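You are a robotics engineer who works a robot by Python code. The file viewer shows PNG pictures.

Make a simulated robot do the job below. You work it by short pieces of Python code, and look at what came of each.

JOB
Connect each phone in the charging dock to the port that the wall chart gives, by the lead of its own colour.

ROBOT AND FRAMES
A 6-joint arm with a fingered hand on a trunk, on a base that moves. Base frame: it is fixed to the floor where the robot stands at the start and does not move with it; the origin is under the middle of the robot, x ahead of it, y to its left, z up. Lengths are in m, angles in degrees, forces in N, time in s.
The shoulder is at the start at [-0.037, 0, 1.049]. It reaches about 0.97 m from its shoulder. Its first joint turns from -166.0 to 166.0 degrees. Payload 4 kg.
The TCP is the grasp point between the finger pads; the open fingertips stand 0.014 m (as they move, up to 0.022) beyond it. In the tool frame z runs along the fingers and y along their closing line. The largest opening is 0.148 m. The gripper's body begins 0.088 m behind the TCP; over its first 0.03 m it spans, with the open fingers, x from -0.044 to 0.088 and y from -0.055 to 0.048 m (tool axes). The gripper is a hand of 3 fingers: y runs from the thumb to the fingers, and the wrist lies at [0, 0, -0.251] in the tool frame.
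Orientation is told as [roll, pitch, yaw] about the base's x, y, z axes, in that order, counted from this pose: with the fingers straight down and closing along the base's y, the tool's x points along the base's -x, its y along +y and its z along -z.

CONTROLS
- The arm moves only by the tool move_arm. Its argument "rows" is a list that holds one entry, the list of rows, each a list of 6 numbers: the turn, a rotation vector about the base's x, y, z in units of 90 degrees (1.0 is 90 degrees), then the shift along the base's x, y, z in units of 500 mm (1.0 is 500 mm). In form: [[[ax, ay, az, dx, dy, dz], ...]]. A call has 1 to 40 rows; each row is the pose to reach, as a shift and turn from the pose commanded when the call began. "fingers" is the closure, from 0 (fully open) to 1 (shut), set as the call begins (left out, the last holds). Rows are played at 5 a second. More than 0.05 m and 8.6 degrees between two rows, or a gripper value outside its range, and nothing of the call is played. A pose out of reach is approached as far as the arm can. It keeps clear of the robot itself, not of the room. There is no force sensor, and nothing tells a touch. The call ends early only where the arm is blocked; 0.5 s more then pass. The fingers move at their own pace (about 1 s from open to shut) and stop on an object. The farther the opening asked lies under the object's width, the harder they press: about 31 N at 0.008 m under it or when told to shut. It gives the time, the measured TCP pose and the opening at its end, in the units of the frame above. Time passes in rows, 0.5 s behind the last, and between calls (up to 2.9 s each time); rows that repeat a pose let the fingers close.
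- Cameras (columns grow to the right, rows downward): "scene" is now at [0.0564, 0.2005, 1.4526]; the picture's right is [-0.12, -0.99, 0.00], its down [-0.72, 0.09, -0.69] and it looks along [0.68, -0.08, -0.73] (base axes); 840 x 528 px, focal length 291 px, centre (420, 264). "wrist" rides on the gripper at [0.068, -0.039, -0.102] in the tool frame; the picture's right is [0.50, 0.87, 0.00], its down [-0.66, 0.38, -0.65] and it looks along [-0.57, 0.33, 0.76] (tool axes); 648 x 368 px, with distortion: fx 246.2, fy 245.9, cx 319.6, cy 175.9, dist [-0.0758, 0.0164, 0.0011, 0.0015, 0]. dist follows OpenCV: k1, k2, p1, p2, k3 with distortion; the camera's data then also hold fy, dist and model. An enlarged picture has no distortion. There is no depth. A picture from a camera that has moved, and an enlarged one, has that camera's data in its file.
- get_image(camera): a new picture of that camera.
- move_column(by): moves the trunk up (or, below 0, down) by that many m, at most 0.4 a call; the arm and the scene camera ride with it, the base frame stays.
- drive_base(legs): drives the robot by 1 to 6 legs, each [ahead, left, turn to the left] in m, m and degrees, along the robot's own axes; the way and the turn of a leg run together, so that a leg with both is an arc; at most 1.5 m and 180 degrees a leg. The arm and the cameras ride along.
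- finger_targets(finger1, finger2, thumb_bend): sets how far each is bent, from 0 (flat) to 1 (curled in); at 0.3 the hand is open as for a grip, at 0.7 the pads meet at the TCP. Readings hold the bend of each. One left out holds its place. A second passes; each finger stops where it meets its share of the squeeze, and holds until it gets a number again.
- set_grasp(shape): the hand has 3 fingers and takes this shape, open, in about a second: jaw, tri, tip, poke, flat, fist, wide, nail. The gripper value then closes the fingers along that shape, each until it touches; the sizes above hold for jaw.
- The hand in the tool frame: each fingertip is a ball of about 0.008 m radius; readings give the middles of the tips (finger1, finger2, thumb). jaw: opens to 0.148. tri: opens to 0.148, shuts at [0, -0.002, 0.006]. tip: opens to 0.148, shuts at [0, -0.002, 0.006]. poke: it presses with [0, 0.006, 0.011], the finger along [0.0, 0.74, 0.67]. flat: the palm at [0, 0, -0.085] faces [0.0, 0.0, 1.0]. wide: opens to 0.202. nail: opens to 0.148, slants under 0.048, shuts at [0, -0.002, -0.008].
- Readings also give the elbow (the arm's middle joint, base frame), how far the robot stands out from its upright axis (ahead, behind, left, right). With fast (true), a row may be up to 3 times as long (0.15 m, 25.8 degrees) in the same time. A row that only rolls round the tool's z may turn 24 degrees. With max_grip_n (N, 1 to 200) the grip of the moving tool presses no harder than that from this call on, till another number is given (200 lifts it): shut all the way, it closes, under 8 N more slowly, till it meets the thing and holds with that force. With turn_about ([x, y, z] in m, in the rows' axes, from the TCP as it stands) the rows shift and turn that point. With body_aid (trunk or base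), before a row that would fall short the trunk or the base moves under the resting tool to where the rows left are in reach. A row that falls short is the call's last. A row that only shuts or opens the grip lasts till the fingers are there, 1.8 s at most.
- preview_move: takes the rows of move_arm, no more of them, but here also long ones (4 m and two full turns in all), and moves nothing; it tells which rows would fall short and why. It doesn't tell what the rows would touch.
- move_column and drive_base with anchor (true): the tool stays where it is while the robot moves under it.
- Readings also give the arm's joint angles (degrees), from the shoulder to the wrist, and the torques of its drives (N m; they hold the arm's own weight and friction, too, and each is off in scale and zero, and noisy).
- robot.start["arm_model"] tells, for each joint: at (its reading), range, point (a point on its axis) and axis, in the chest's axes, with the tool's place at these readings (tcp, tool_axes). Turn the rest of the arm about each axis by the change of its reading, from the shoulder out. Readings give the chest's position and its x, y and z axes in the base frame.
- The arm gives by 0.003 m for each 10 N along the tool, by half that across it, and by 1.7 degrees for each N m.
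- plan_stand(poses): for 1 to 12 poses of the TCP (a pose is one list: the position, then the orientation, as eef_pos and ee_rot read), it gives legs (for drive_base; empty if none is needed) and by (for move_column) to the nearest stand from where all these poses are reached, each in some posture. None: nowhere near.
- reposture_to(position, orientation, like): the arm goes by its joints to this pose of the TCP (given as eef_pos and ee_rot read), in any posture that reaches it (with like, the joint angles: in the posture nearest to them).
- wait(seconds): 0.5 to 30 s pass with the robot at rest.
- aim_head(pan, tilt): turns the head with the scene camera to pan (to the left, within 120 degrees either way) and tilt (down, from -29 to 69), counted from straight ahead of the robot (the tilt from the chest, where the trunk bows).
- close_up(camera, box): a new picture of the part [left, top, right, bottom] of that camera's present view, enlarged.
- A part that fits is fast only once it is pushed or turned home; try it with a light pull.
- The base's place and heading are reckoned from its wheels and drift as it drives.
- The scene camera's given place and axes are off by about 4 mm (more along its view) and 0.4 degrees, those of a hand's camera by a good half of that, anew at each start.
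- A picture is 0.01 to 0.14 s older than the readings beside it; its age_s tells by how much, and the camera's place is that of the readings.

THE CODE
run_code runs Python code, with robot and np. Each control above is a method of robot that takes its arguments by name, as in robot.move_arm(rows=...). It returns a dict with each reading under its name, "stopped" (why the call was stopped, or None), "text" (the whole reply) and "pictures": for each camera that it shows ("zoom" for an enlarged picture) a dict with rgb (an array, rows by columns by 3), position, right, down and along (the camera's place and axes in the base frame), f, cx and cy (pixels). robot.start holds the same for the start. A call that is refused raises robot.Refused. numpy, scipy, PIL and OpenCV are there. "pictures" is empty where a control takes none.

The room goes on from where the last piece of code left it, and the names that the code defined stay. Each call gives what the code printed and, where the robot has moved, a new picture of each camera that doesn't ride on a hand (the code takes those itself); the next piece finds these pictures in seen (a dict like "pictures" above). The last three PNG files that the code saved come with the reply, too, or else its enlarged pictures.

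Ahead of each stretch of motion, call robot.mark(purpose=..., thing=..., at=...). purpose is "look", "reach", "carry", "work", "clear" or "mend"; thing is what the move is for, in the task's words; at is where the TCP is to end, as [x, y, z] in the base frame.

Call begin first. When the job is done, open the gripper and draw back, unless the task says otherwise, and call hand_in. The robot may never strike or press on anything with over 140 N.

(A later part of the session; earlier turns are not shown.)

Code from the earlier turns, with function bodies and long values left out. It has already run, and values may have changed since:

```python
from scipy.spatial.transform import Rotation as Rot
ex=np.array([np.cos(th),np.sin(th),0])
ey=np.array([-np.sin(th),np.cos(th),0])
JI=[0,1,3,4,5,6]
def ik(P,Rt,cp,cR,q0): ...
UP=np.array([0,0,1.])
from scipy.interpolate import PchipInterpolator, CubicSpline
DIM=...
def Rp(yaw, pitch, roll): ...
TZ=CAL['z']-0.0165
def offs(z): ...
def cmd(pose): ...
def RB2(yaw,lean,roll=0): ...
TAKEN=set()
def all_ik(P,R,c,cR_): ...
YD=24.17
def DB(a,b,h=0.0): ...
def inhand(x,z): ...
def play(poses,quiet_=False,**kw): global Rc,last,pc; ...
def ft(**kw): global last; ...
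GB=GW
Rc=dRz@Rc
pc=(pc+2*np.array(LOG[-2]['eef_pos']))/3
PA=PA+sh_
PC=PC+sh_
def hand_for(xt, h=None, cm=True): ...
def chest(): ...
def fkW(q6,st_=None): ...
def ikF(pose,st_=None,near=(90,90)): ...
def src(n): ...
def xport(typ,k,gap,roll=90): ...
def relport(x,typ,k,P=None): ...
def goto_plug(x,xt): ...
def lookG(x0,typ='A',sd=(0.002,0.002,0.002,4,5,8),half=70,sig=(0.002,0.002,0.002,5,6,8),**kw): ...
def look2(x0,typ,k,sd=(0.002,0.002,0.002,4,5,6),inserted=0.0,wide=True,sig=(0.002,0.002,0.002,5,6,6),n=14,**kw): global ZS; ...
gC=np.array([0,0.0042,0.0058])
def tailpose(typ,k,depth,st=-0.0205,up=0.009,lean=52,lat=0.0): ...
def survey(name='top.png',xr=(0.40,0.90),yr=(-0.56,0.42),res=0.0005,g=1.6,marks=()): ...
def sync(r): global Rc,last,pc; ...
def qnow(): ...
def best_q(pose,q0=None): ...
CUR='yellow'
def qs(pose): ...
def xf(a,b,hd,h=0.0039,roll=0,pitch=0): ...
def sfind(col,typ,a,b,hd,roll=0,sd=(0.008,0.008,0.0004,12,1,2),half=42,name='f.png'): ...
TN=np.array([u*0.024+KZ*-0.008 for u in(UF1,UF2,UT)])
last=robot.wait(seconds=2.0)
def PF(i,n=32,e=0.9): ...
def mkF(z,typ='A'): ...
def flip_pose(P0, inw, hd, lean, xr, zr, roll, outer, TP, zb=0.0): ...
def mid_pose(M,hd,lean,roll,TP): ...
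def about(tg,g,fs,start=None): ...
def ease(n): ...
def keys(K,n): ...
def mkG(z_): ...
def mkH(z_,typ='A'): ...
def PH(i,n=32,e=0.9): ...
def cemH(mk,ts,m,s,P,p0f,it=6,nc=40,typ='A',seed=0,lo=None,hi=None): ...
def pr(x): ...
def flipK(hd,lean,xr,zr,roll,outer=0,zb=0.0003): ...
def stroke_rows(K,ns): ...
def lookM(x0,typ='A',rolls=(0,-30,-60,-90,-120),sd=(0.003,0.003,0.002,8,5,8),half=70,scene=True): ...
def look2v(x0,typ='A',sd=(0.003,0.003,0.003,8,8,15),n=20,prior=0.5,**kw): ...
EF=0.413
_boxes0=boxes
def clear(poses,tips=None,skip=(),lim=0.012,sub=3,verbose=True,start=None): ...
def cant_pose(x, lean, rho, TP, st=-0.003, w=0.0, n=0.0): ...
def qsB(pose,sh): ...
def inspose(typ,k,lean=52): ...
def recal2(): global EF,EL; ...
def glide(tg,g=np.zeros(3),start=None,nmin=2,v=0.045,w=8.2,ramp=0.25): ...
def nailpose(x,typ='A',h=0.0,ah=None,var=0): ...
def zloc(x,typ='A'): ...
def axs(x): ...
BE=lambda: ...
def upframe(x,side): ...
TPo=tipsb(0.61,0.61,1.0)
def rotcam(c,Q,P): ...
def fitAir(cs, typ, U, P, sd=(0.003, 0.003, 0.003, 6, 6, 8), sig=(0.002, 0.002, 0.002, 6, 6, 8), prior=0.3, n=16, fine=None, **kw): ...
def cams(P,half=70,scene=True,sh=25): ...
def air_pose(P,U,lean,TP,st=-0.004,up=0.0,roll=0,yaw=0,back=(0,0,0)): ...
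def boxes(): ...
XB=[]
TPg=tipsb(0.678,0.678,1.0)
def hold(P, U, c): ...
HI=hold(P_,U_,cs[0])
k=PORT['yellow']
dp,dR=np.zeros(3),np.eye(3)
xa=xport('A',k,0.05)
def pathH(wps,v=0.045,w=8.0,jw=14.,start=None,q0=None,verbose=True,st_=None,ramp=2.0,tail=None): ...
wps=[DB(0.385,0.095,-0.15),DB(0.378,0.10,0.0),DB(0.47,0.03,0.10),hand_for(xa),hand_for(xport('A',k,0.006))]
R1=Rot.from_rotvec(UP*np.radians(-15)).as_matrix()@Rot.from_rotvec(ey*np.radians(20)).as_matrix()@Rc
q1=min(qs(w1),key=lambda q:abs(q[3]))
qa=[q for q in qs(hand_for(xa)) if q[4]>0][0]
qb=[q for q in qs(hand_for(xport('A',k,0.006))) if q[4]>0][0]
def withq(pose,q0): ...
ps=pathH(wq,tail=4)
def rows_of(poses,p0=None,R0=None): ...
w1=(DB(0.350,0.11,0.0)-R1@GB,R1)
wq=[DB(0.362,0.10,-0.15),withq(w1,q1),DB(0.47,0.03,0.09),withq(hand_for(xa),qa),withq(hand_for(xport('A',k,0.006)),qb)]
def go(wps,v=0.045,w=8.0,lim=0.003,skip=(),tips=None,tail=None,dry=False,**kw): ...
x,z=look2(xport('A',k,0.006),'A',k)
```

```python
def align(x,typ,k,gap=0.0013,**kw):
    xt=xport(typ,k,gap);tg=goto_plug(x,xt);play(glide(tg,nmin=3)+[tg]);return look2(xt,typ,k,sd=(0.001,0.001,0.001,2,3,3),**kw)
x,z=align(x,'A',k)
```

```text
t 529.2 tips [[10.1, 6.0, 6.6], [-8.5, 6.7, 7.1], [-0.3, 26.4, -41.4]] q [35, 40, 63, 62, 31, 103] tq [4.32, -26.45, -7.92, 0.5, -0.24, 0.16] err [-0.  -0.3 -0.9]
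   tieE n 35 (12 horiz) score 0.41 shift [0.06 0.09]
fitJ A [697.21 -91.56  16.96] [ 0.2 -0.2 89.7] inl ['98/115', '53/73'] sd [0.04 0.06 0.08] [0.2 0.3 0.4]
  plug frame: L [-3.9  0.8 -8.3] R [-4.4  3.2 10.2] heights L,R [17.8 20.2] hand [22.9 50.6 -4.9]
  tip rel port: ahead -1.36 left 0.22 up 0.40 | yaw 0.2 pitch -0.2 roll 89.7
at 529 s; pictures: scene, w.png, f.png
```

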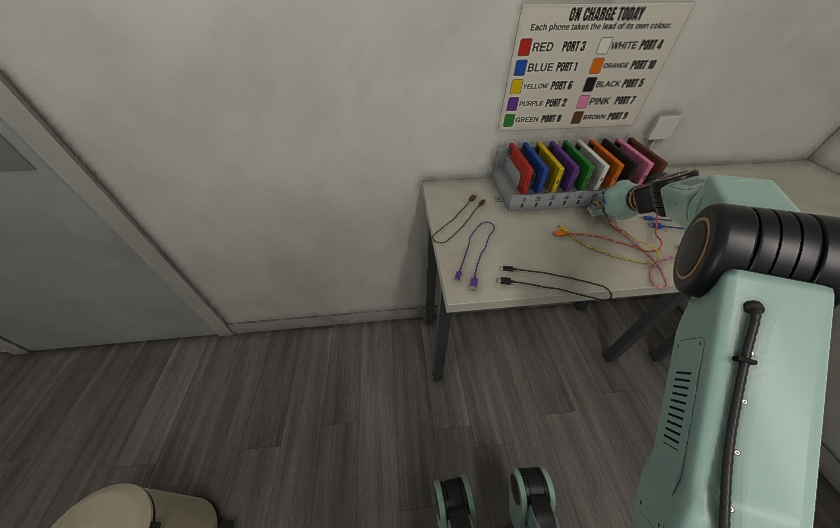

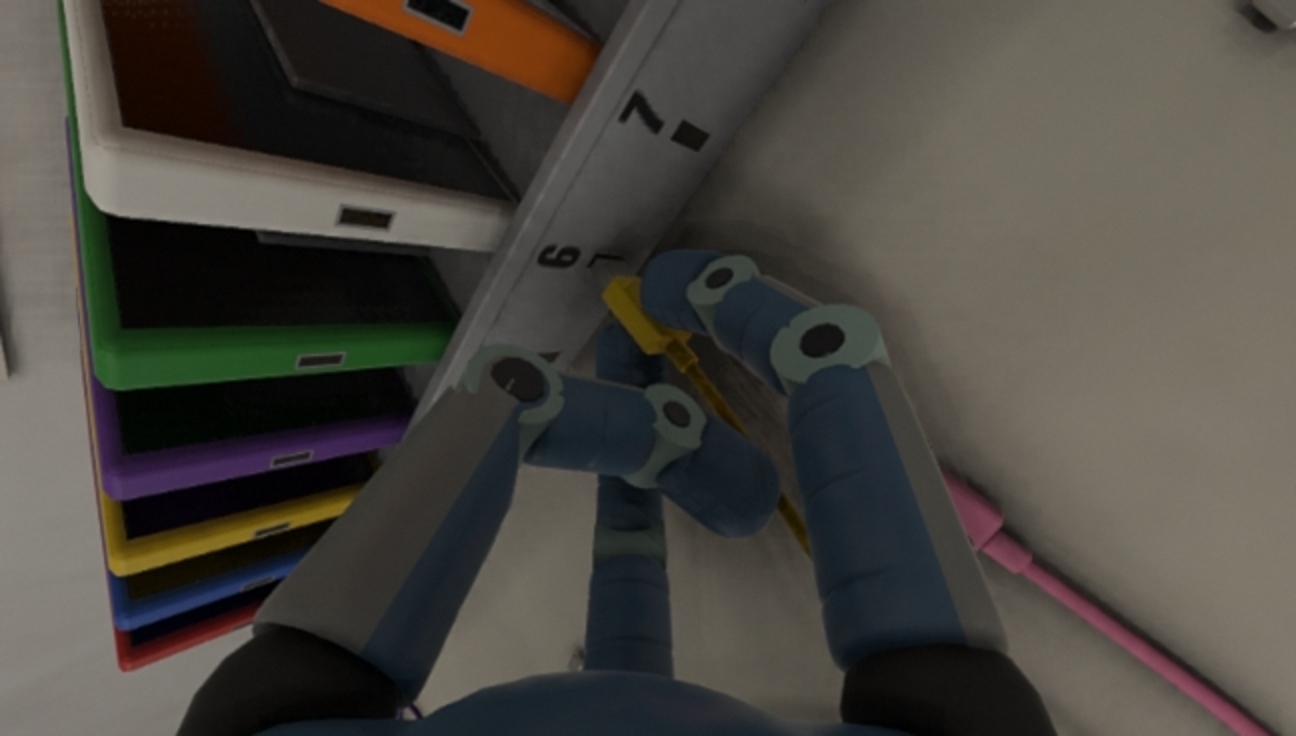

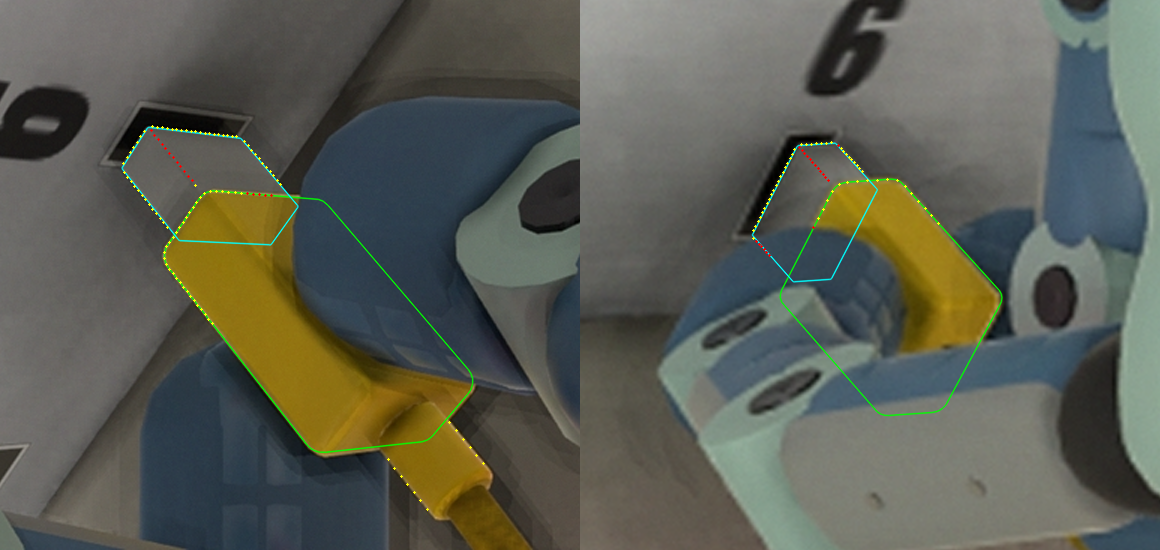

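```python
def push(x,typ,k,L=(2.5,6.5,10.8,14),rise=1.6):
    t=relport(x,typ,k);c=-ey*(t@ey)-UP*t[2];p0=pc.copy();robot.mark(purpose='work',thing='%s lead, plug into its socket'%CUR,at=(p0+ex*L[-1]*1e-3).tolist())
    return play([(p0+c+ex*l*1e-3+UP*rise*1e-3*max(0,l-L[0])/(L[-1]-L[0]),Rc) for l in L])
push(x,'A',k)
x,z=look2(xport('A',k,-0.004),'A',k,sd=(0.002,0.0005,0.0005,2,3,2),inserted=0.004)
```

```text
tip rel port: ahead -1.36 left 0.22 up 0.40 | yaw 0.2 pitch -0.2 roll 89.7
t 530.5 tips [[10.4, 3.9, 6.9], [-10.5, 4.1, 6.0], [0.0, 26.1, -43.0]] q [35, 42, 59, 58, 32, 108] tq [3.04, -27.37, -9.04, 1.0, -0.24, 0.04] err [-0.5 -1.7 -0.6]
   tieE n 8 (6 horiz) score 0.13 shift [-0.13  0.34]
fitJ A [701.48 -92.11  19.07] [-0.5 -4.8 88.5] inl ['67/71', '4/7'] sd [0.07 0.18 0.26] [0.4 0.5 0.5]
  plug frame: L [  5.4   2.9 -10.2] R [ 5.8  3.8 10.7] heights L,R [21.3 22.6] hand [22.9 50.4 -4.9]
  tip rel port: ahead 2.84 left -0.58 up 0.86 | yaw -0.5 pitch -4.8 roll 88.5
at 530 s; pictures: scene, w.png, f.png
```

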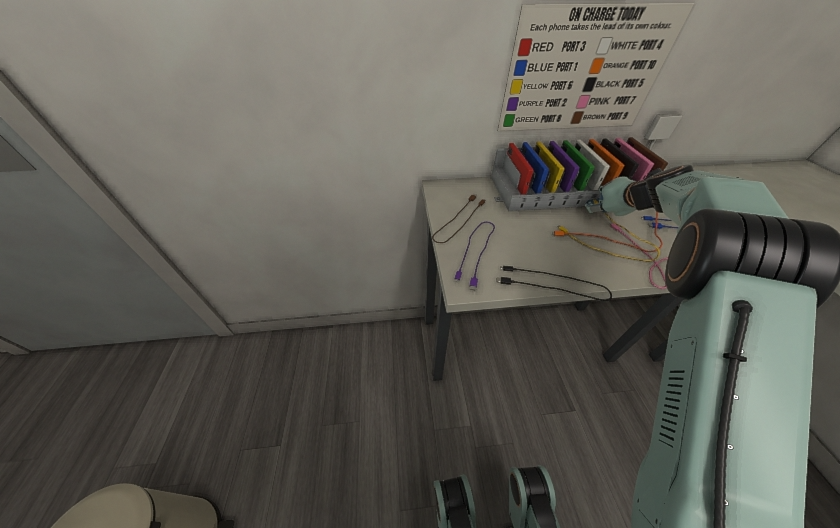

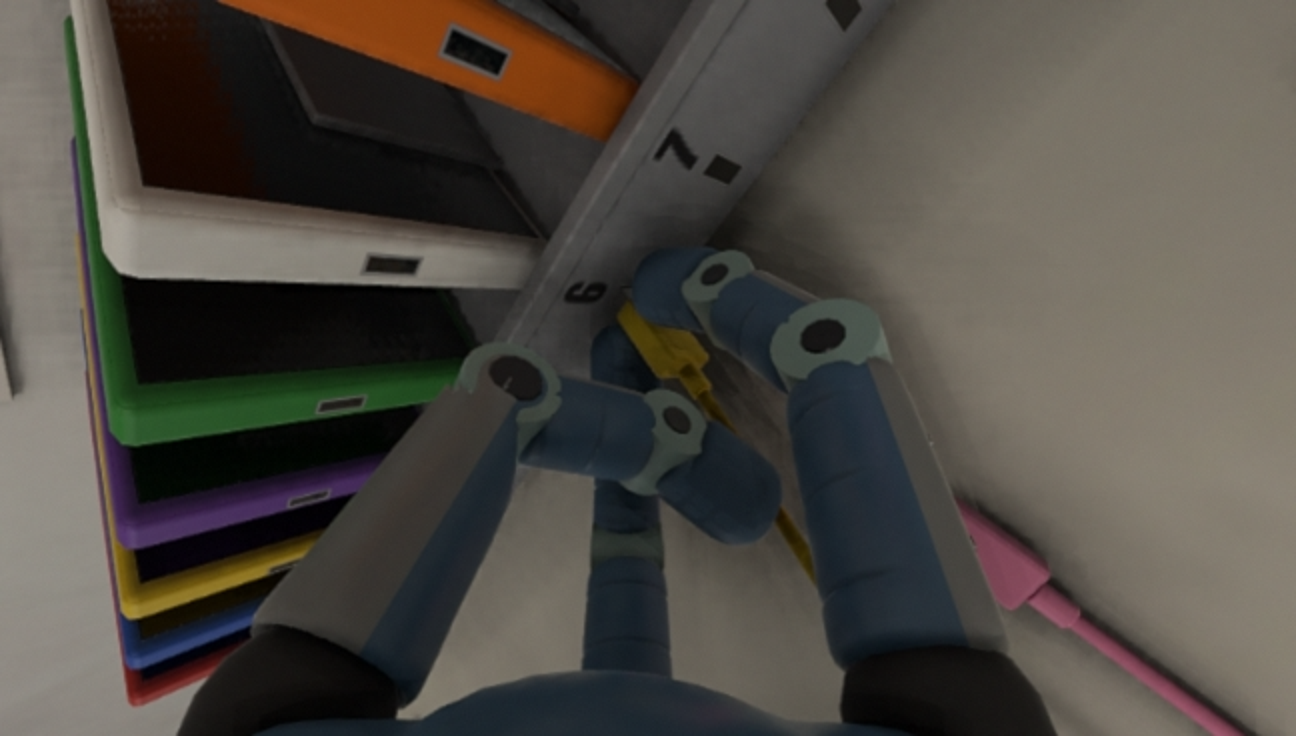

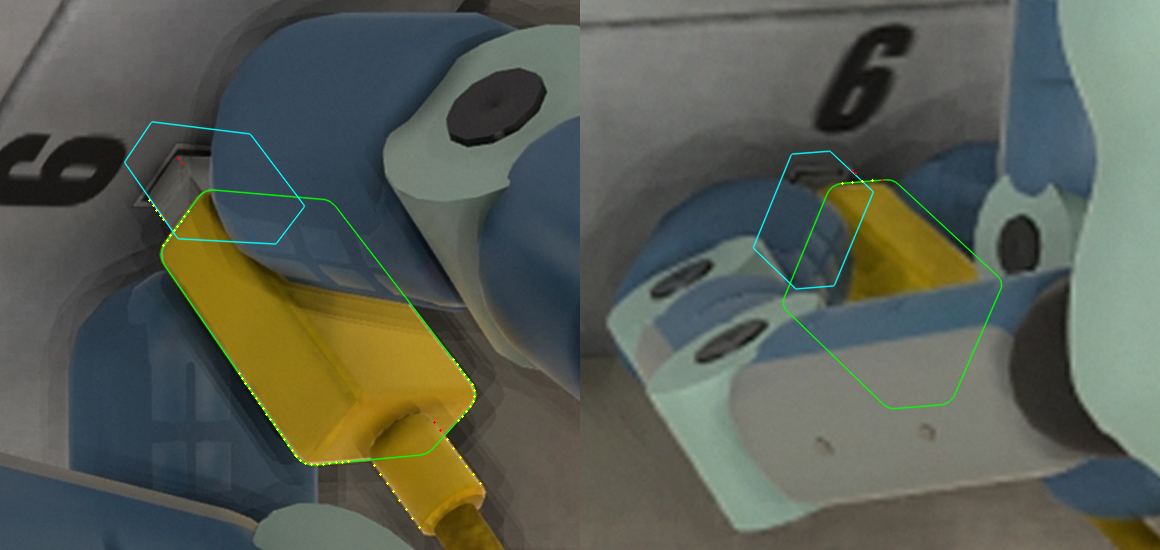

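```python
def to_tail(typ,k,depth,z,op=0.655,**kw):
    global dp,dR
    ft(finger1=op,finger2=op);c=cams((PA if typ=='A' else PC)[k-1]-ex*0.015,scene=False)[0];dp,dR=offs(c)
    tg=tailpose(typ,k,depth,**kw);ps=glide(tg,gC,nmin=4);clear(ps,skip=());play(ps)
    x,z=look2(xport(typ,k,-depth),typ,k,sd=(0.002,0.0005,0.0005,2,3,2),inserted=depth);return x,z
x,z=to_tail('A',k,0.0035,z)
```

```text
t 531.8 bend [0.65, 0.65, 1.0] tips [[14.9, 8.1, 5.8], [-15.0, 7.9, 5.7], [0.0, 28.8, -41.0]] 
clearance {'table': (12.0, 'F2d', 0), 'dock': (7.4, 'F2tip', 0)}
t 533.1 tips [[14.9, 8.1, 5.8], [-15.0, 7.9, 5.7], [0.1, 28.2, -37.9]] q [38, 40, 64, 68, 37, 100] tq [4.08, -25.55, -8.38, 0.6, 0.0, 0.15] err [ 0.7 -0.8 -0.9]
   tieE n 54 (18 horiz) score 0.39 shift [-0.08  0.14]
fitJ A [701.97 -91.28  15.19] [-1.4  4.3 88.2] inl ['107/124', '42/58'] sd [0.04 0.05 0.05] [0.2 0.4 0.3]
  plug frame: L [-22.4   9.  -14. ] R [-21.7   7.7  15.9] heights L,R [22.  21.7] hand [24.6 51.9  0.1]
  tip rel port: ahead 3.34 left -0.05 up 0.21 | yaw -1.4 pitch 4.3 roll 88.2
at 533 s; pictures: scene, w.png, f.png
```

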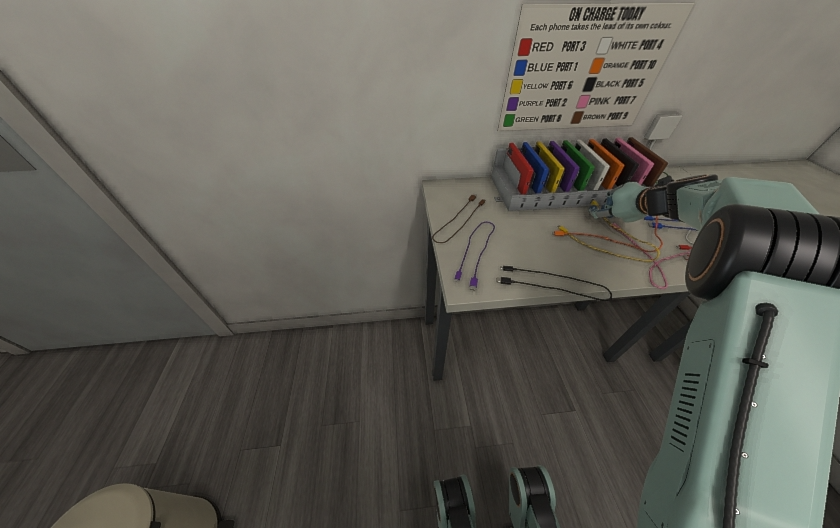

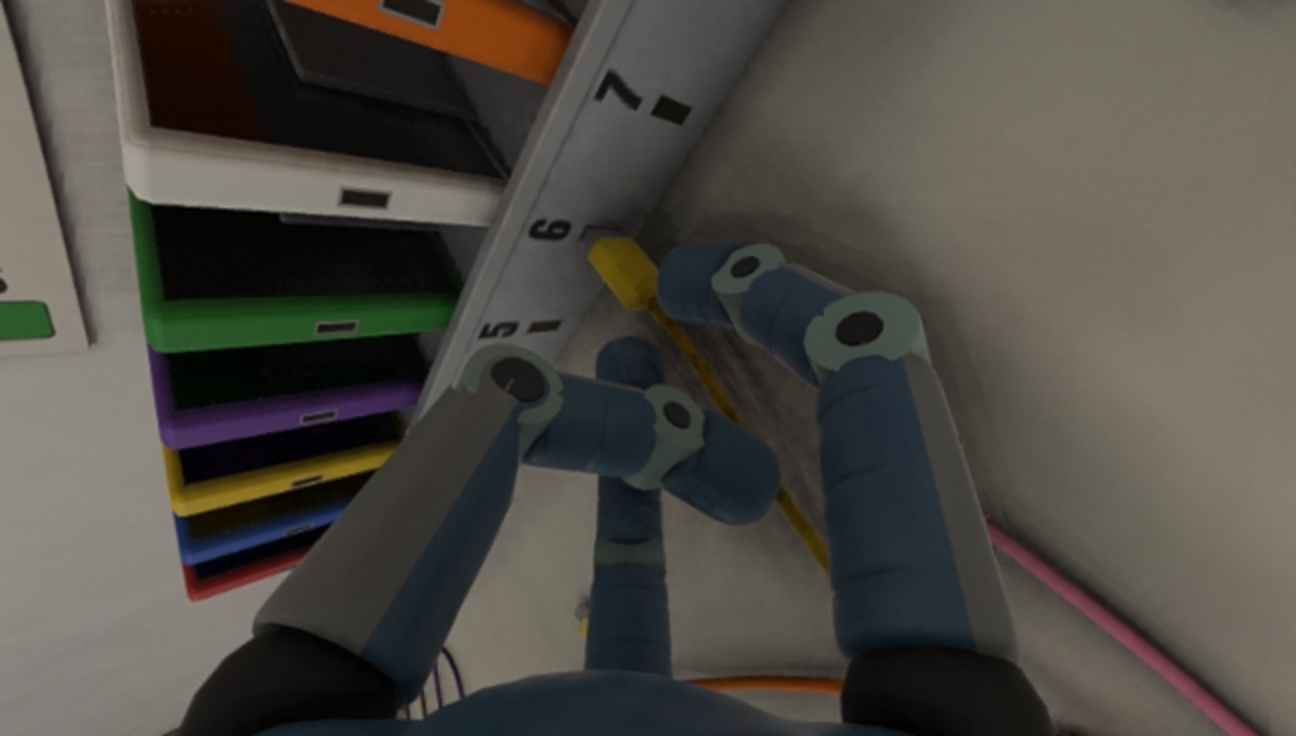

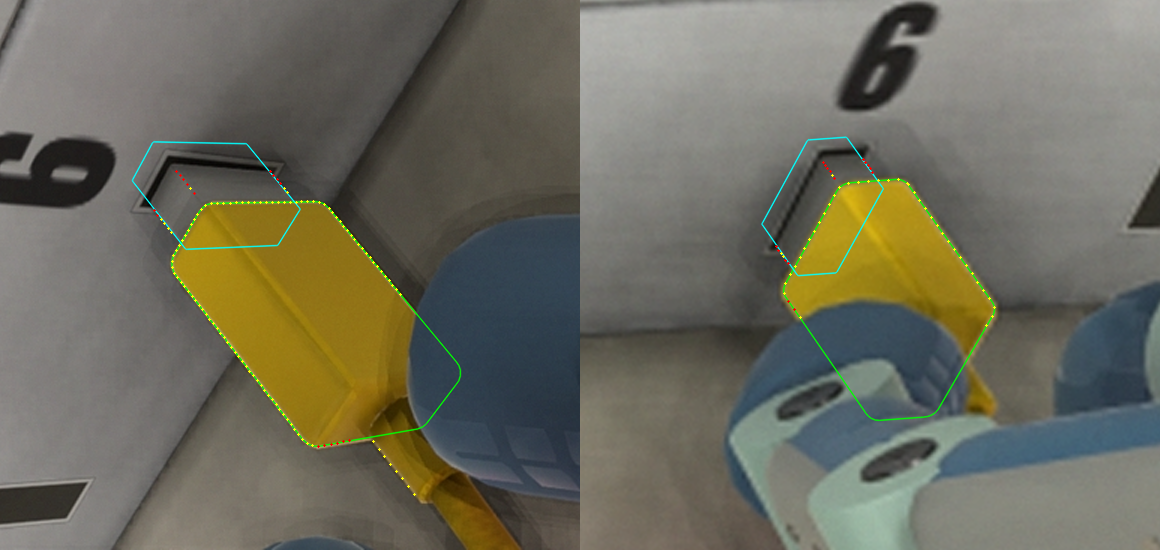

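```python
def seat(x,z,typ,k,L=15.0,up=0.009,st=-0.0205):
    global dp,dR
    dp,dR=offs(z);R=RB2(YD,52,0);P=x[:3]+Rp(x[3],x[4],0)@np.array([st,0,up]);tg=cmd((P-R@gC,R))
    if np.linalg.norm(tg[0]-pc)>0.0008: play(glide(tg,gC,nmin=2))
    ft(finger1=0.70,finger2=0.70);P0=(PA if typ=='A' else PC)[k-1];c=ey*((P0-P)@ey)+UP*(P0[2]+up-P[2])*0.7;p0=pc.copy()
    robot.mark(purpose='work',thing='%s lead, press the plug home'%CUR,at=(p0+ex*L*1e-3).tolist())
    play([(p0+ex*L*1e-3*f_+c*f_,Rc) for f_ in(0.15,0.4,0.65,0.87,1)])
    ml=DIM[typ]['ml'];return look2(xport(typ,k,-ml),typ,k,sd=(0.002,0.0005,0.0005,2,2,2),inserted=ml)
x,z=seat(x,z,'A',k)
```

```text
t 533.8 tips [[14.9, 8.1, 5.8], [-15.0, 7.9, 5.7], [0.1, 28.2, -37.9]] q [38, 40, 65, 70, 36, 98] tq [4.0, -26.48, -7.75, 0.8, -0.12, 0.09] err [ 1.3  0.  -1. ]
t 535.0 bend [0.69, 0.69, 1.0] tips [[8.2, 4.0, 5.7], [-7.2, 3.6, 5.4], [0.2, 27.2, -39.3]] 
t 536.5 tips [[8.2, 4.0, 5.7], [-8.4, 3.6, 4.9], [0.5, 27.2, -43.1]] q [37, 42, 61, 66, 37, 102] tq [-1.62, -25.47, -11.33, 2.01, -0.52, 0.16] err [-5.2 -2.7  0.9]
   tieE n 19 (7 horiz) score 0.35 shift [0.04 0.03]
fitJ A [705.66 -91.27  18.57] [-1.6 -6.8 89.5] inl ['67/67', '24/28'] sd [0.05 0.14 0.12] [0.8 0.9 0.6]
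  plug frame: L [-17.    7.7  -6.9] R [-16.    6.8   9.7] heights L,R [28.1 27.3] hand [24.6 52.1 -0. ]
  tip rel port: ahead 6.94 left -0.13 up -0.36 | yaw -1.6 pitch -6.8 roll 89.5
at 536 s; pictures: scene, w.png, f.png
```

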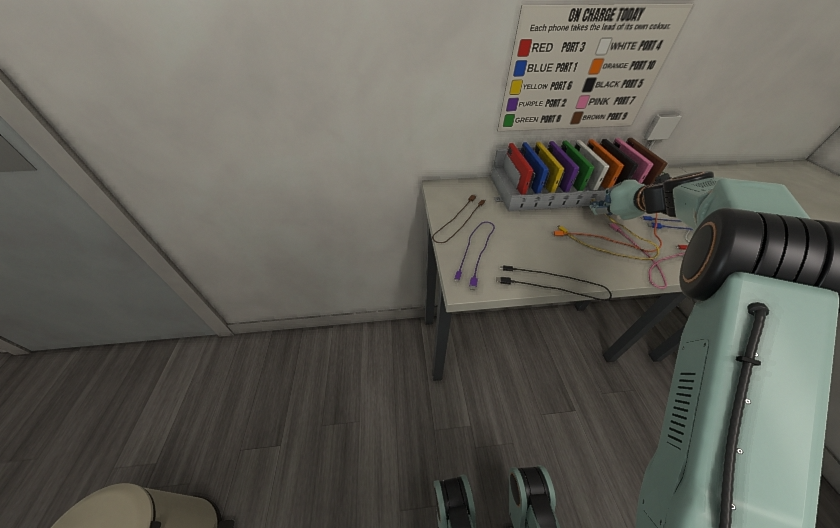

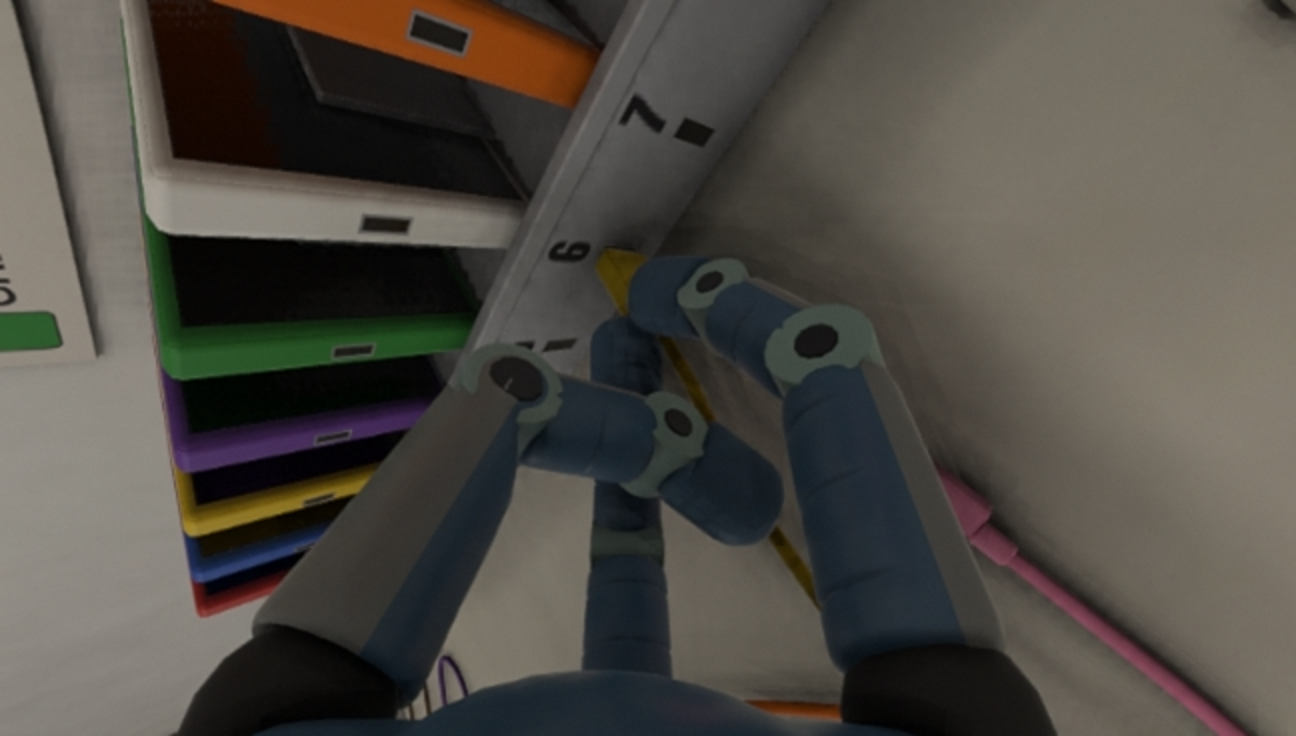

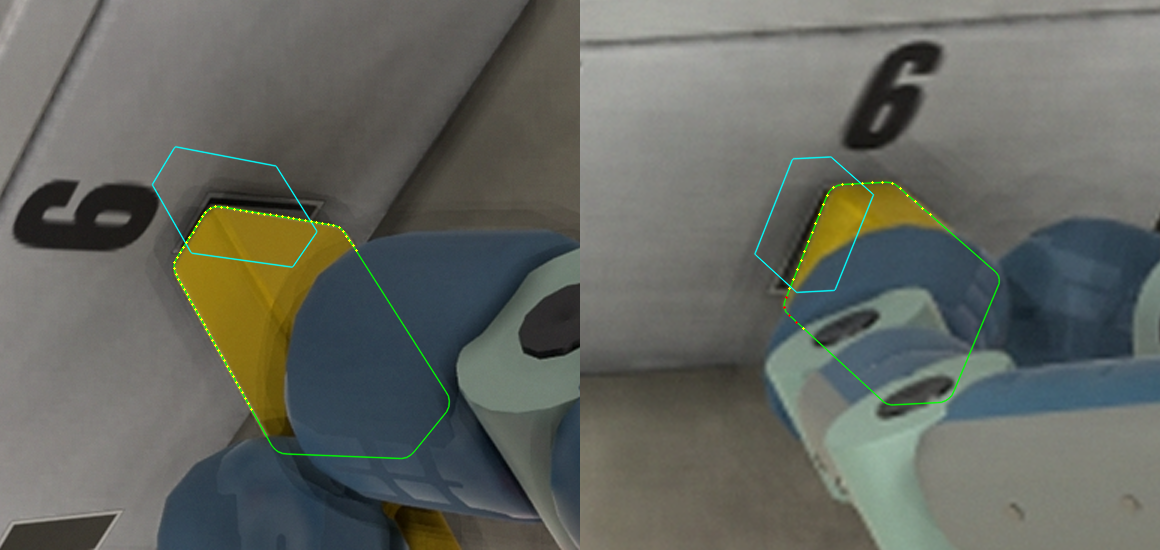

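```python
p0=pc.copy();play([(p0+ex*a*1e-3-UP*b*1e-3,Rc) for a,b in((0,2),(1.5,3.5),(4,4))])
x,z=look2(xport('A',k,-0.009),'A',k,sd=(0.002,0.0005,0.0005,2,2,2),inserted=0.009)
```

```text
t 537.5 tips [[8.3, 4.0, 6.4], [-6.5, 3.8, 5.6], [-0.1, 27.7, -41.9]] q [37, 42, 60, 66, 36, 102] tq [-3.62, -26.19, -11.36, 2.43, -0.55, 0.1] err [-6.3 -4.2  2.3]
   tieE n 17 (5 horiz) score 0.35 shift [0.07 0.03]
fitJ A [708.05 -92.15  16.59] [ 1.7 -0.6 89.3] inl ['67/67', '28/31'] sd [0.05 0.08 0.08] [0.6 0.6 0.4]
  plug frame: L [-15.4   7.4  -6.3] R [-15.3   6.6   8.5] heights L,R [24.1 23.5] hand [24.6 52.1 -0. ]
  tip rel port: ahead 9.47 left 0.19 up -0.13 | yaw 1.7 pitch -0.6 roll 89.3
at 537 s; pictures: scene, w.png, f.png
```

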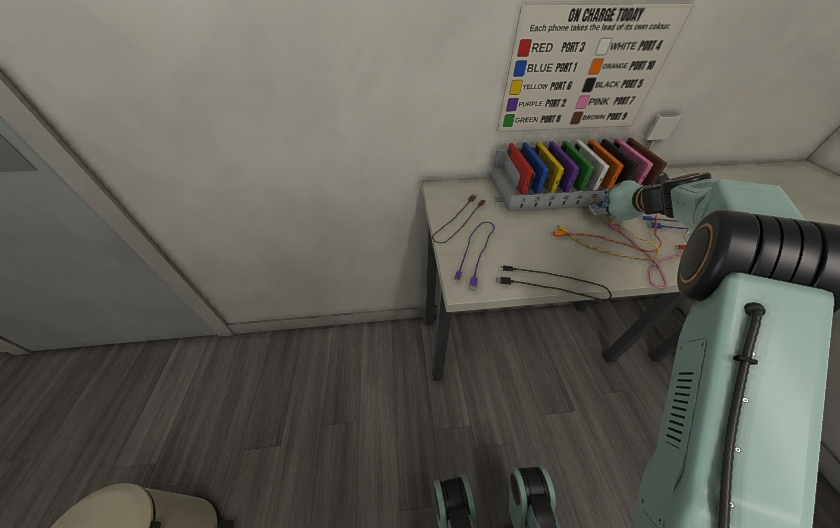

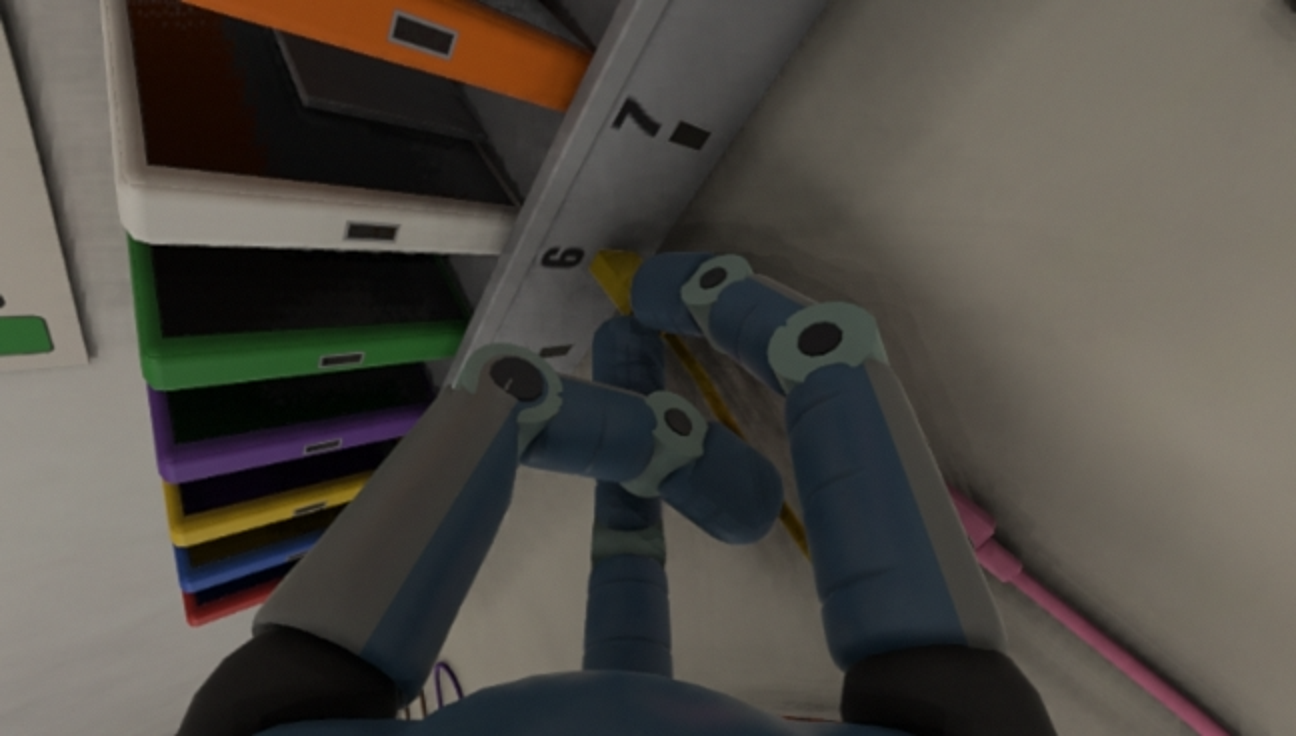

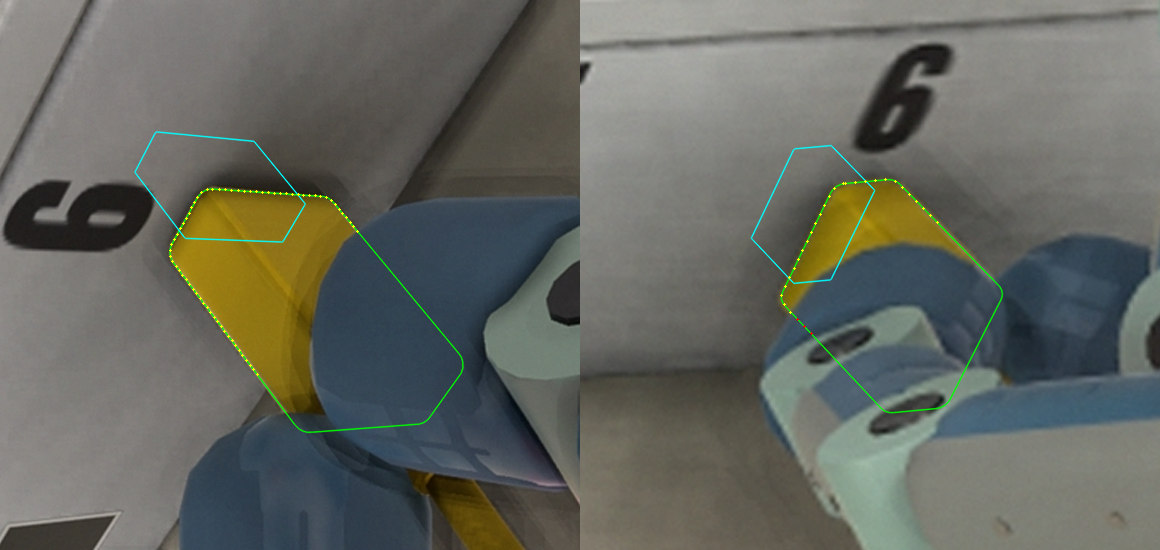

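```python
TAKEN.add(('A',6))
robot.mark(purpose='clear',thing='yellow lead, dock plug',at=(pc-ex*0.06+UP*0.06).tolist())
p0=pc.copy();play([(p0-ex*a*1e-3+UP*b*1e-3,Rc) for a,b in((8,1),(16,8),(28,25),(45,50),(55,65))])
def boxes(): return _boxes0()+XB
_clear1=clear
def clear(poses,tips=None,skip=('frame',),**kw): return _clear1(poses,tips,skip=tuple(skip)+('frame',),**kw)
def hangU(droop,tw,hd=180):
    # plug that left the table flat at heading hd, drooped, then twisted by tw; returns the two upright frames
    x_=np.r_[0,0,0,YD+hd,-droop,tw];return [upframe(x_,s) for s in(1,-1)]
def best_air(P,Us,leans=(46,50,54),sk=(0,5,-5,10,-10,15,-15),need=0.008,verbose=True,q0=None,n=3):
    C=[]
    for si,U in enumerate(Us):
        for le in leans:
            for ro in sk:
                for yw in sk:
                    if np.hypot(ro,yw)>16: continue
                    ps=air_pose(P,U,le,TPg,roll=ro,yaw=yw);r=clear([ps],TPo,sub=1,verbose=False,lim=0.03);c=min([(v[0],v[1]) for v in r.values()]+[(0.03,'')])
                    C.append((np.hypot(ro,yw)+0.3*abs(le-50)+3000*max(0,need-c[0]),si,le,ro,yw,c,ps))
    C.sort(key=lambda c:c[0]);out=[]
    for si in range(len(Us)):
        for c in [c for c in C if c[1]==si][:n]:
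            q=qs(c[6])
            if q:
                out.append(c+(q,))
                if verbose: print('  side',c[1],'lean',c[2],'roll',c[3],'yaw',c[4],'clear %.1f %s'%(c[5][0]*1e3,c[5][1]),q)
                break
    return out
for out,h,dr,tw in((0.035,-0.10,70,0),(0.035,-0.13,80,0),(0.025,-0.16,88,0),(0.035,-0.13,80,20),(0.04,-0.08,60,45),(0.04,-0.06,50,90)):
    print(out,h,dr,tw);best_air(DB(EF-out,0.15,h),hangU(dr,tw))
survey(xr=(0.36,0.84),yr=(-0.3,0.42),res=0.0006);
```

```text
t 539.0 tips [[9.1, 2.7, 6.4], [-5.7, 1.8, 5.8], [-0.1, 27.7, -41.9]] q [41, 32, 71, 67, 40, 100] tq [4.21, -23.65, -8.48, 0.68, -0.01, 0.14] err [-1.8 -1.8  1. ]
0.035 -0.1 70 0
  side 0 lean 46 roll 10 yaw 10 clear -17.7 body [[37, 33, 99, 42, 74, -140], [37, 33, 99, -138, -74, 40]]
  side 1 lean 46 roll -10 yaw -10 clear -17.7 body [[-6, 21, 120, -61, 53, 133], [-6, 21, 120, 119, -53, -47]]
0.035 -0.13 80 0
  side 0 lean 46 roll 10 yaw 10 clear -0.8 body [[39, 34, 105, 50, 68, -155], [39, 34, 105, -130, -68, 25]]
  side 1 lean 46 roll -10 yaw -10 clear -0.8 body [[-7, 23, 126, -76, 47, 156], [-7, 23, 126, 104, -47, -24]]
0.025 -0.16 88 0
  side 0 lean 50 roll 10 yaw 10 clear 8.6 body [[38, 35, 108, 58, 61, -167], [38, 35, 108, -122, -61, 13]]
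  side 1 lean 50 roll -10 yaw -10 clear 8.6 body [[-5, 26, 128, 91, -42, -7]]
0.035 -0.13 80 20
  side 0 lean 50 roll 5 yaw 5 clear 10.4 body [[38, 28, 113, 54, 57, -143], [38, 28, 113, -126, -57, 37]]
  side 1 lean 54 roll -5 yaw -15 clear -34.8 body [[-4, 26, 115, -55, 52, 156], [-4, 26, 115, 125, -52, -24]]
0.04 -0.08 60 45
  side 0 lean 46 roll 15 yaw -5 clear -1.5 F2p [[33, 16, 115, 40, 52, -83], [33, 16, 115, -140, -52, 97]]
  side 1 lean 50 roll 0 yaw 0 clear -52.0 body [[1, 47, 73, -29, 104, 134], [1, 47, 73, 151, -104, -46]]
0.04 -0.06 50 90
  side 0 lean 46 roll 0 yaw 0 clear 7.4 F2p [[20, 7, 119, 10, 38, -27]]
at 539 s; pictures: scene, top.png
```

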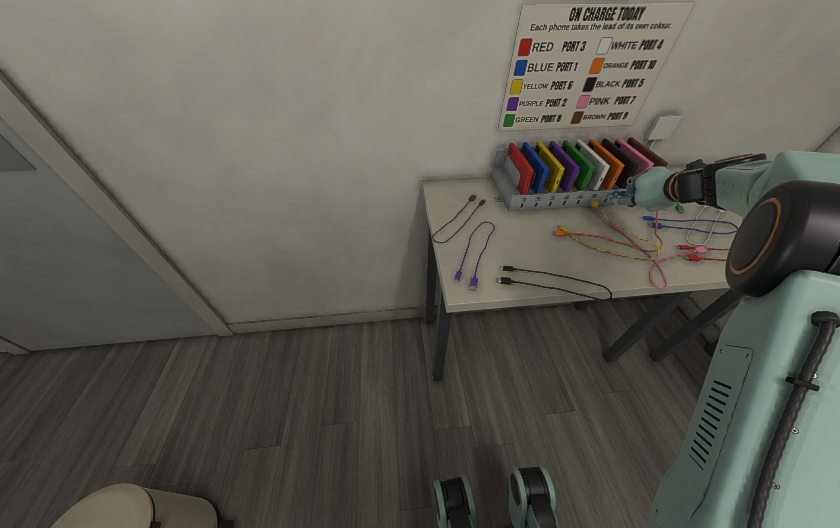

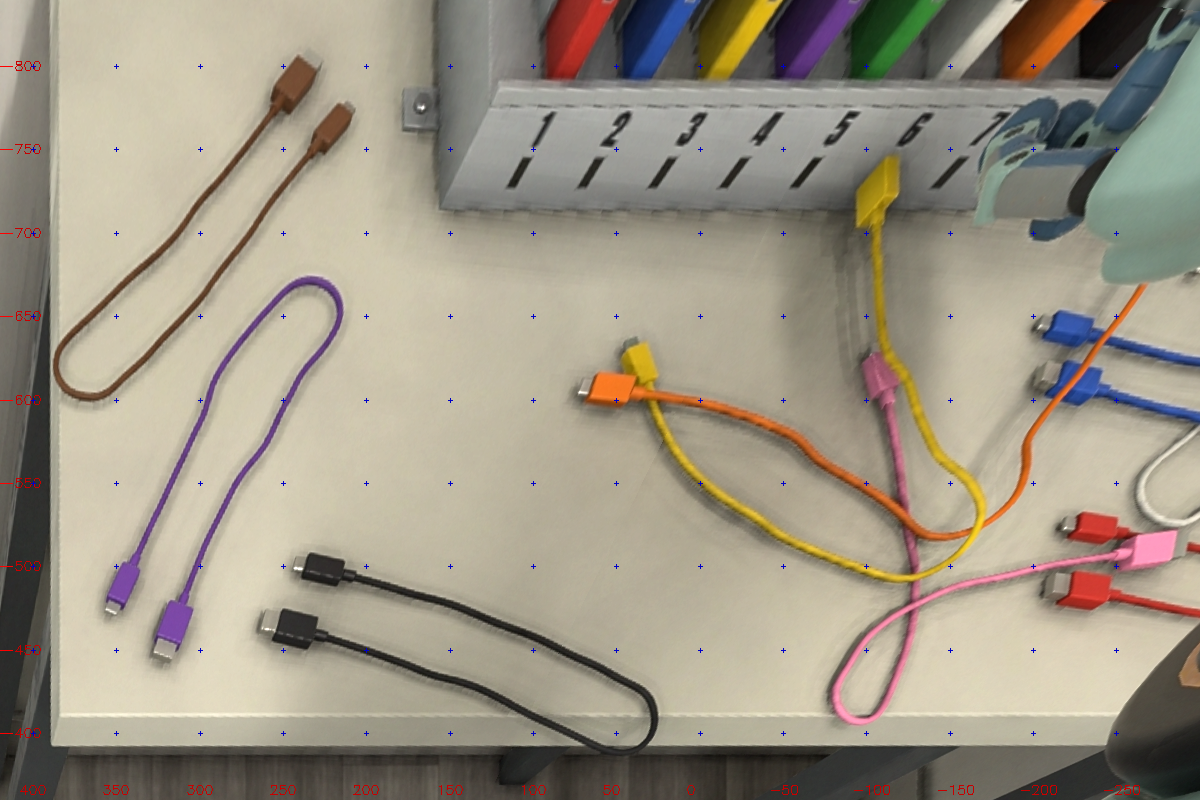

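```python
def drive(dx,dy,anchor=False,rc=True):
    h=np.radians(last['robot x, y, heading'][2]);d=ex*dx+ey*dy
    r=robot.drive_base(legs=[[float(d[0]*np.cos(h)+d[1]*np.sin(h)),float(-d[0]*np.sin(h)+d[1]*np.cos(h)),0]],**({'anchor':True} if anchor else {}));sync(r)
    if r['stopped']: raise RuntimeError(r['text'])
    b=np.r_[r['robot x, y, heading'][:2],0];print('base at',round(b@ex,3),round(b@ey,3))
OPN={'A':0.032,'C':0.028}
def nhover(x,typ,via=(),var=0,**kw):
    global dp,dR
    dp,dR=np.array([0,0,0.002]),np.eye(3);tg=cmd(nailpose(x,typ,h=0.017,var=var));up_=cmd(nailpose(x,typ,h=0.05,var=var))
    robot.mark(purpose='reach',thing='%s lead, %s plug'%(CUR,'dock' if typ=='A' else 'phone'),at=tg[0].tolist())
    go(list(via)+[up_,tg],tips=TN,fingers=1-OPN[typ]/0.148,**kw)
    x,z=lookG(x,typ,sd=(0.002,0.002,0.001,4,2,2));pr(x);dp,dR=offs(z);return x,z
def npick(x,typ,var=0,ah=None):
    global dp,dR,HI
    zl=np.clip(zloc(x,typ),-0.002,0.002);tg=cmd(nailpose(x,typ,h=zl+0.0002,var=var,ah=ah));play(glide(tg,nmin=3))
    play([tg],fingers=1.0,max_grip_n=5);play([(tg[0]+UP*h,tg[1]) for h in(0.004,0.012,0.02)])
    x0=x.copy();x0[2]+=0.021;x0[4]=-6;x,z=lookG(x0,typ,sd=(0.002,0.002,0.003,4,5,4));pr(x);dp,dR=offs(z);HI=inhand(x,z);return x,z
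CUR='black';x=sfind('black','C',0.497,0.225,82)
x,z=nhover(x,'C',via=[DB(0.58,0.05,0.10)])
```

```text
fit C [0.3608 0.412  0.8021] [100.   -1.1   1.4] inl 95/132 sc 58 sd [0.3  0.07 0.3 ] [0.9 1.  1. ] | others [(58, 1), (58, 1)]
black C [498.9 225.8   2.9  75.5  -1.1   1.4]
rows 15 way [[41, 32, 70, 67, 40, 101], [6, 15, 84, 2, 67, 99], [6, 17, 87, 2, 62, 99]] J2min 14 J3 67 87 |J5|min 40
clearance all > 12 mm
t 542.4 tips [[18.9, 11.4, -8.1], [-19.1, 10.6, -8.3], [-0.3, -21.2, -7.5]] q [6, 17, 88, 2, 62, 98] tq [1.58, -20.43, -6.97, 0.25, -0.05, 0.05] err [-0.4 -0.5 -0.5]
no ports in view
fitJ C [502.89 225.39   7.2 ] [81.8 -8.5  2.7] inl ['90/121'] sd [0.41 0.28 0.77] [0.8 1.3 3.9]
  plug frame: L [-3.  24.2 17.5] R [ -7.8 -13.5  18.5] heights L,R [26. 26.] hand [100.1   0.1  -0.2]
  tips (along,left,up) F1,F2,T [[-7.8, -14.3, 17.8], [-3.0, 23.4, 18.6], [26.4, 1.3, 22.3]] heights [26.  26.  25.4] handB [75.7  0.1 -0.2]
plug [502.9 225.4   7.2  81.8  -8.5   2.7] bend [0.67, 0.67, 0.56]
at 542 s; pictures: scene, w.png, f.png
```

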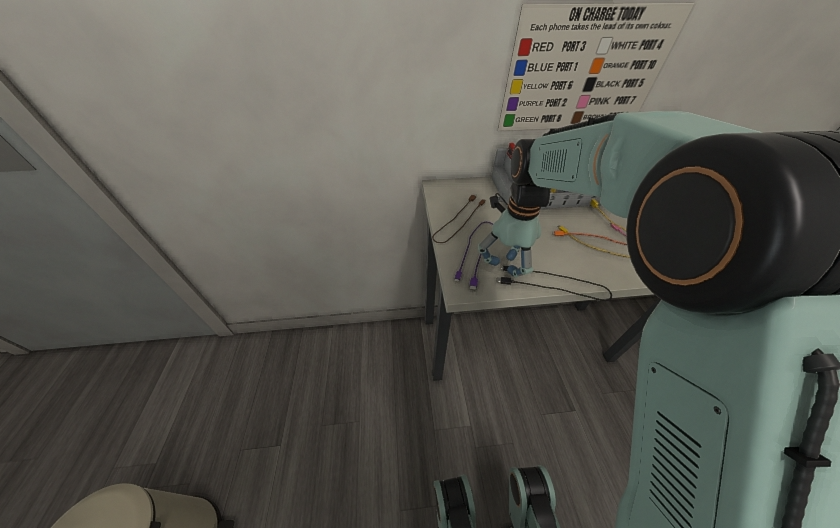

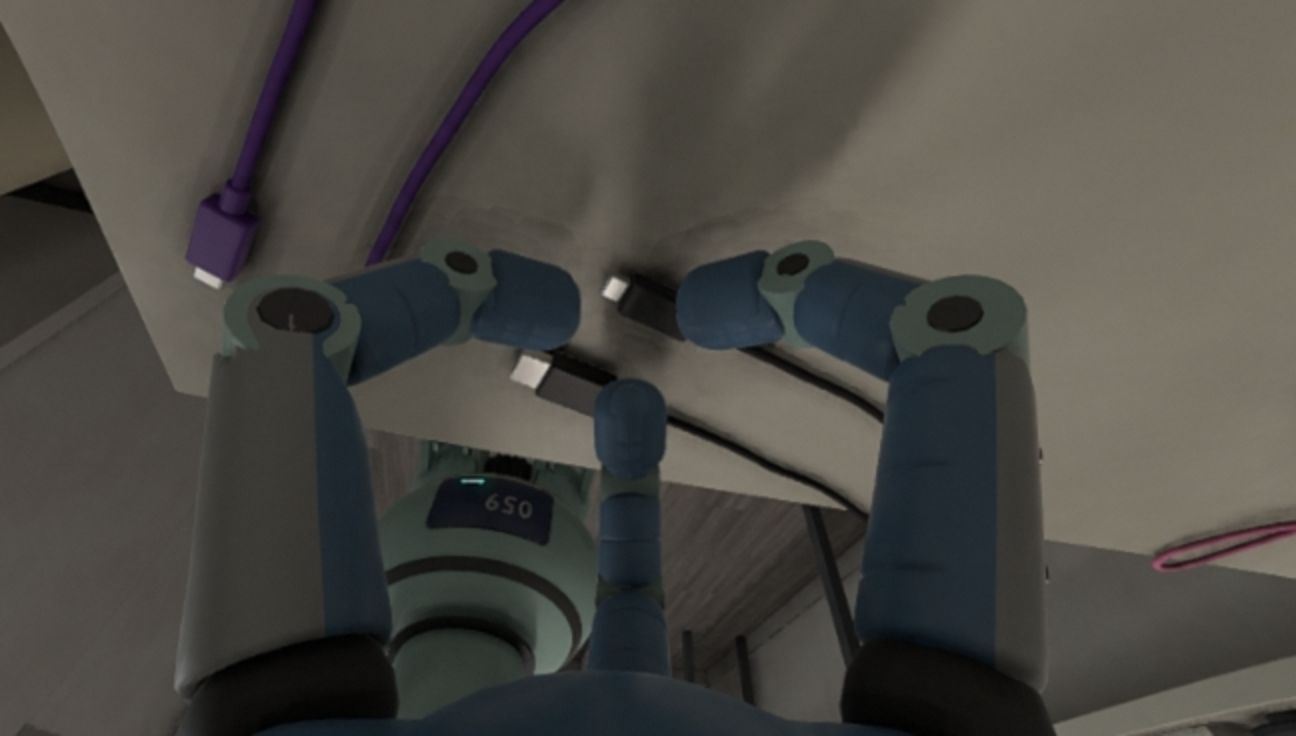

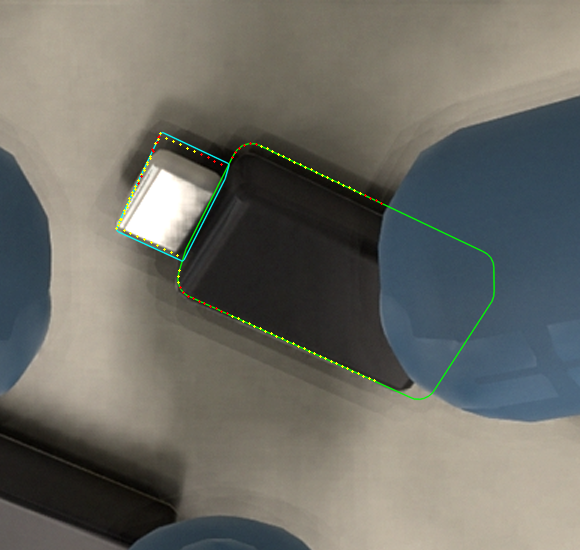

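```python
def lookF(x0,typ,sd=0.002):
    x0=x0.copy();x0[2]=TZ+DIM[typ]['T']/2+0.0003;x0[4]=np.clip(x0[4],-3,0);x0[5]=0
    return lookG(x0,typ,sd=(sd,sd,0.0002,4,0.7,0.5),sig=(0.002,0.002,0.0001,5,0.5,0.3))
def nhover(x,typ,via=(),var=0,**kw):
    global dp,dR
    dp,dR=np.array([0,0,0.001]),np.eye(3);tg=cmd(nailpose(x,typ,h=0.017,var=var));up_=cmd(nailpose(x,typ,h=0.05,var=var))
    robot.mark(purpose='reach',thing='%s lead, %s plug'%(CUR,'dock' if typ=='A' else 'phone'),at=tg[0].tolist())
    go(list(via)+[up_,tg],tips=TN,fingers=1-OPN[typ]/0.148,**kw)
    x,z=lookF(x,typ);pr(x);dp,dR=offs(z);return x,z
x,z=lookF(xf(0.4989,0.2258,75.5,0.0034),'C');pr(x);dp,dR=offs(z);print(dp*1e3)
assert np.linalg.norm(x[:2]-DB(0.4989,0.2258)[:2])<0.003
x,z=npick(x,'C')
for b in(0.66,0.68,0.70): print(b,qs((DB(b,0.19,0.004),RB2(YD+25,0,0))),qs((DB(b,0.19,0.006),RB2(YD+25,10,0))))
```

```text
no ports in view
fitJ C [498.84 224.38   3.68] [76.5  0.   0. ] inl ['70/120'] sd [0.07 0.06 0.1 ] [0.5 0.5 0.3]
  plug frame: L [-0.5 19.6 22.3] R [ -1.8 -18.4  22.3] heights L,R [26. 26.] hand [100.1   0.1  -0.2]
  tips (along,left,up) F1,F2,T [[-1.8, -18.4, 22.3], [-0.5, 19.5, 22.4], [31.1, 0.3, 21.7]] heights [26.  26.  25.4] handB [75.7  0.1 -0.2]
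plug [498.8 224.4   3.7  76.5   0.    0. ] bend [0.67, 0.67, 0.56]
[0.1673 0.0435 1.1532]
t 543.3 tips [[18.9, 11.4, -8.1], [-19.1, 10.6, -8.3], [-0.3, -21.2, -7.5]] q [6, 18, 88, 2, 60, 98] tq [1.33, -20.88, -6.91, 0.14, -0.06, 0.09] err [-0.5 -1.4 -0.6]
t 544.4 tips [[12.7, 7.5, -8.2], [-12.6, 5.6, -8.0], [-0.1, -15.0, -7.6]] q [6, 18, 88, 2, 60, 98] tq [1.43, -19.29, -6.76, 0.1, -0.01, 0.05] err [-0.5 -1.4 -0.1]
t 545.7 tips [[12.7, 7.5, -8.2], [-12.7, 5.7, -9.7], [-0.1, -15.0, -7.6]] q [6, 17, 87, 2, 63, 98] tq [1.1, -20.42, -7.61, 0.07, 0.07, 0.14] err [ 0.5 -1.1 -1.6]
no ports in view
fitJ C [498.97 224.64  23.  ] [75.6 -5.6 -3.5] inl ['56/57'] sd [0.22 0.21 0.34] [0.5 0.8 1.2]
  plug frame: L [ 1.8 11.5  7.6] R [  0.4 -13.8   4.4] heights L,R [29.7 28.1] hand [100.7   0.1   0.1]
  tips (along,left,up) F1,F2,T [[0.4, -13.5, 5.2], [1.8, 11.9, 6.9], [22.8, -0.5, 6.9]] heights [28.1 29.7 27.6] handB [76.2  0.1  0.1]
plug [499.  224.6  23.   75.6  -5.6  -3.5] bend [0.72, 0.72, 0.6]
0.66 [] [[11, 41, 47, 9, 71, 143]]
0.68 [] [[10, 47, 34, 8, 77, 144]]
0.7 [] []
at 546 s; pictures: scene, w.png, f.png
```

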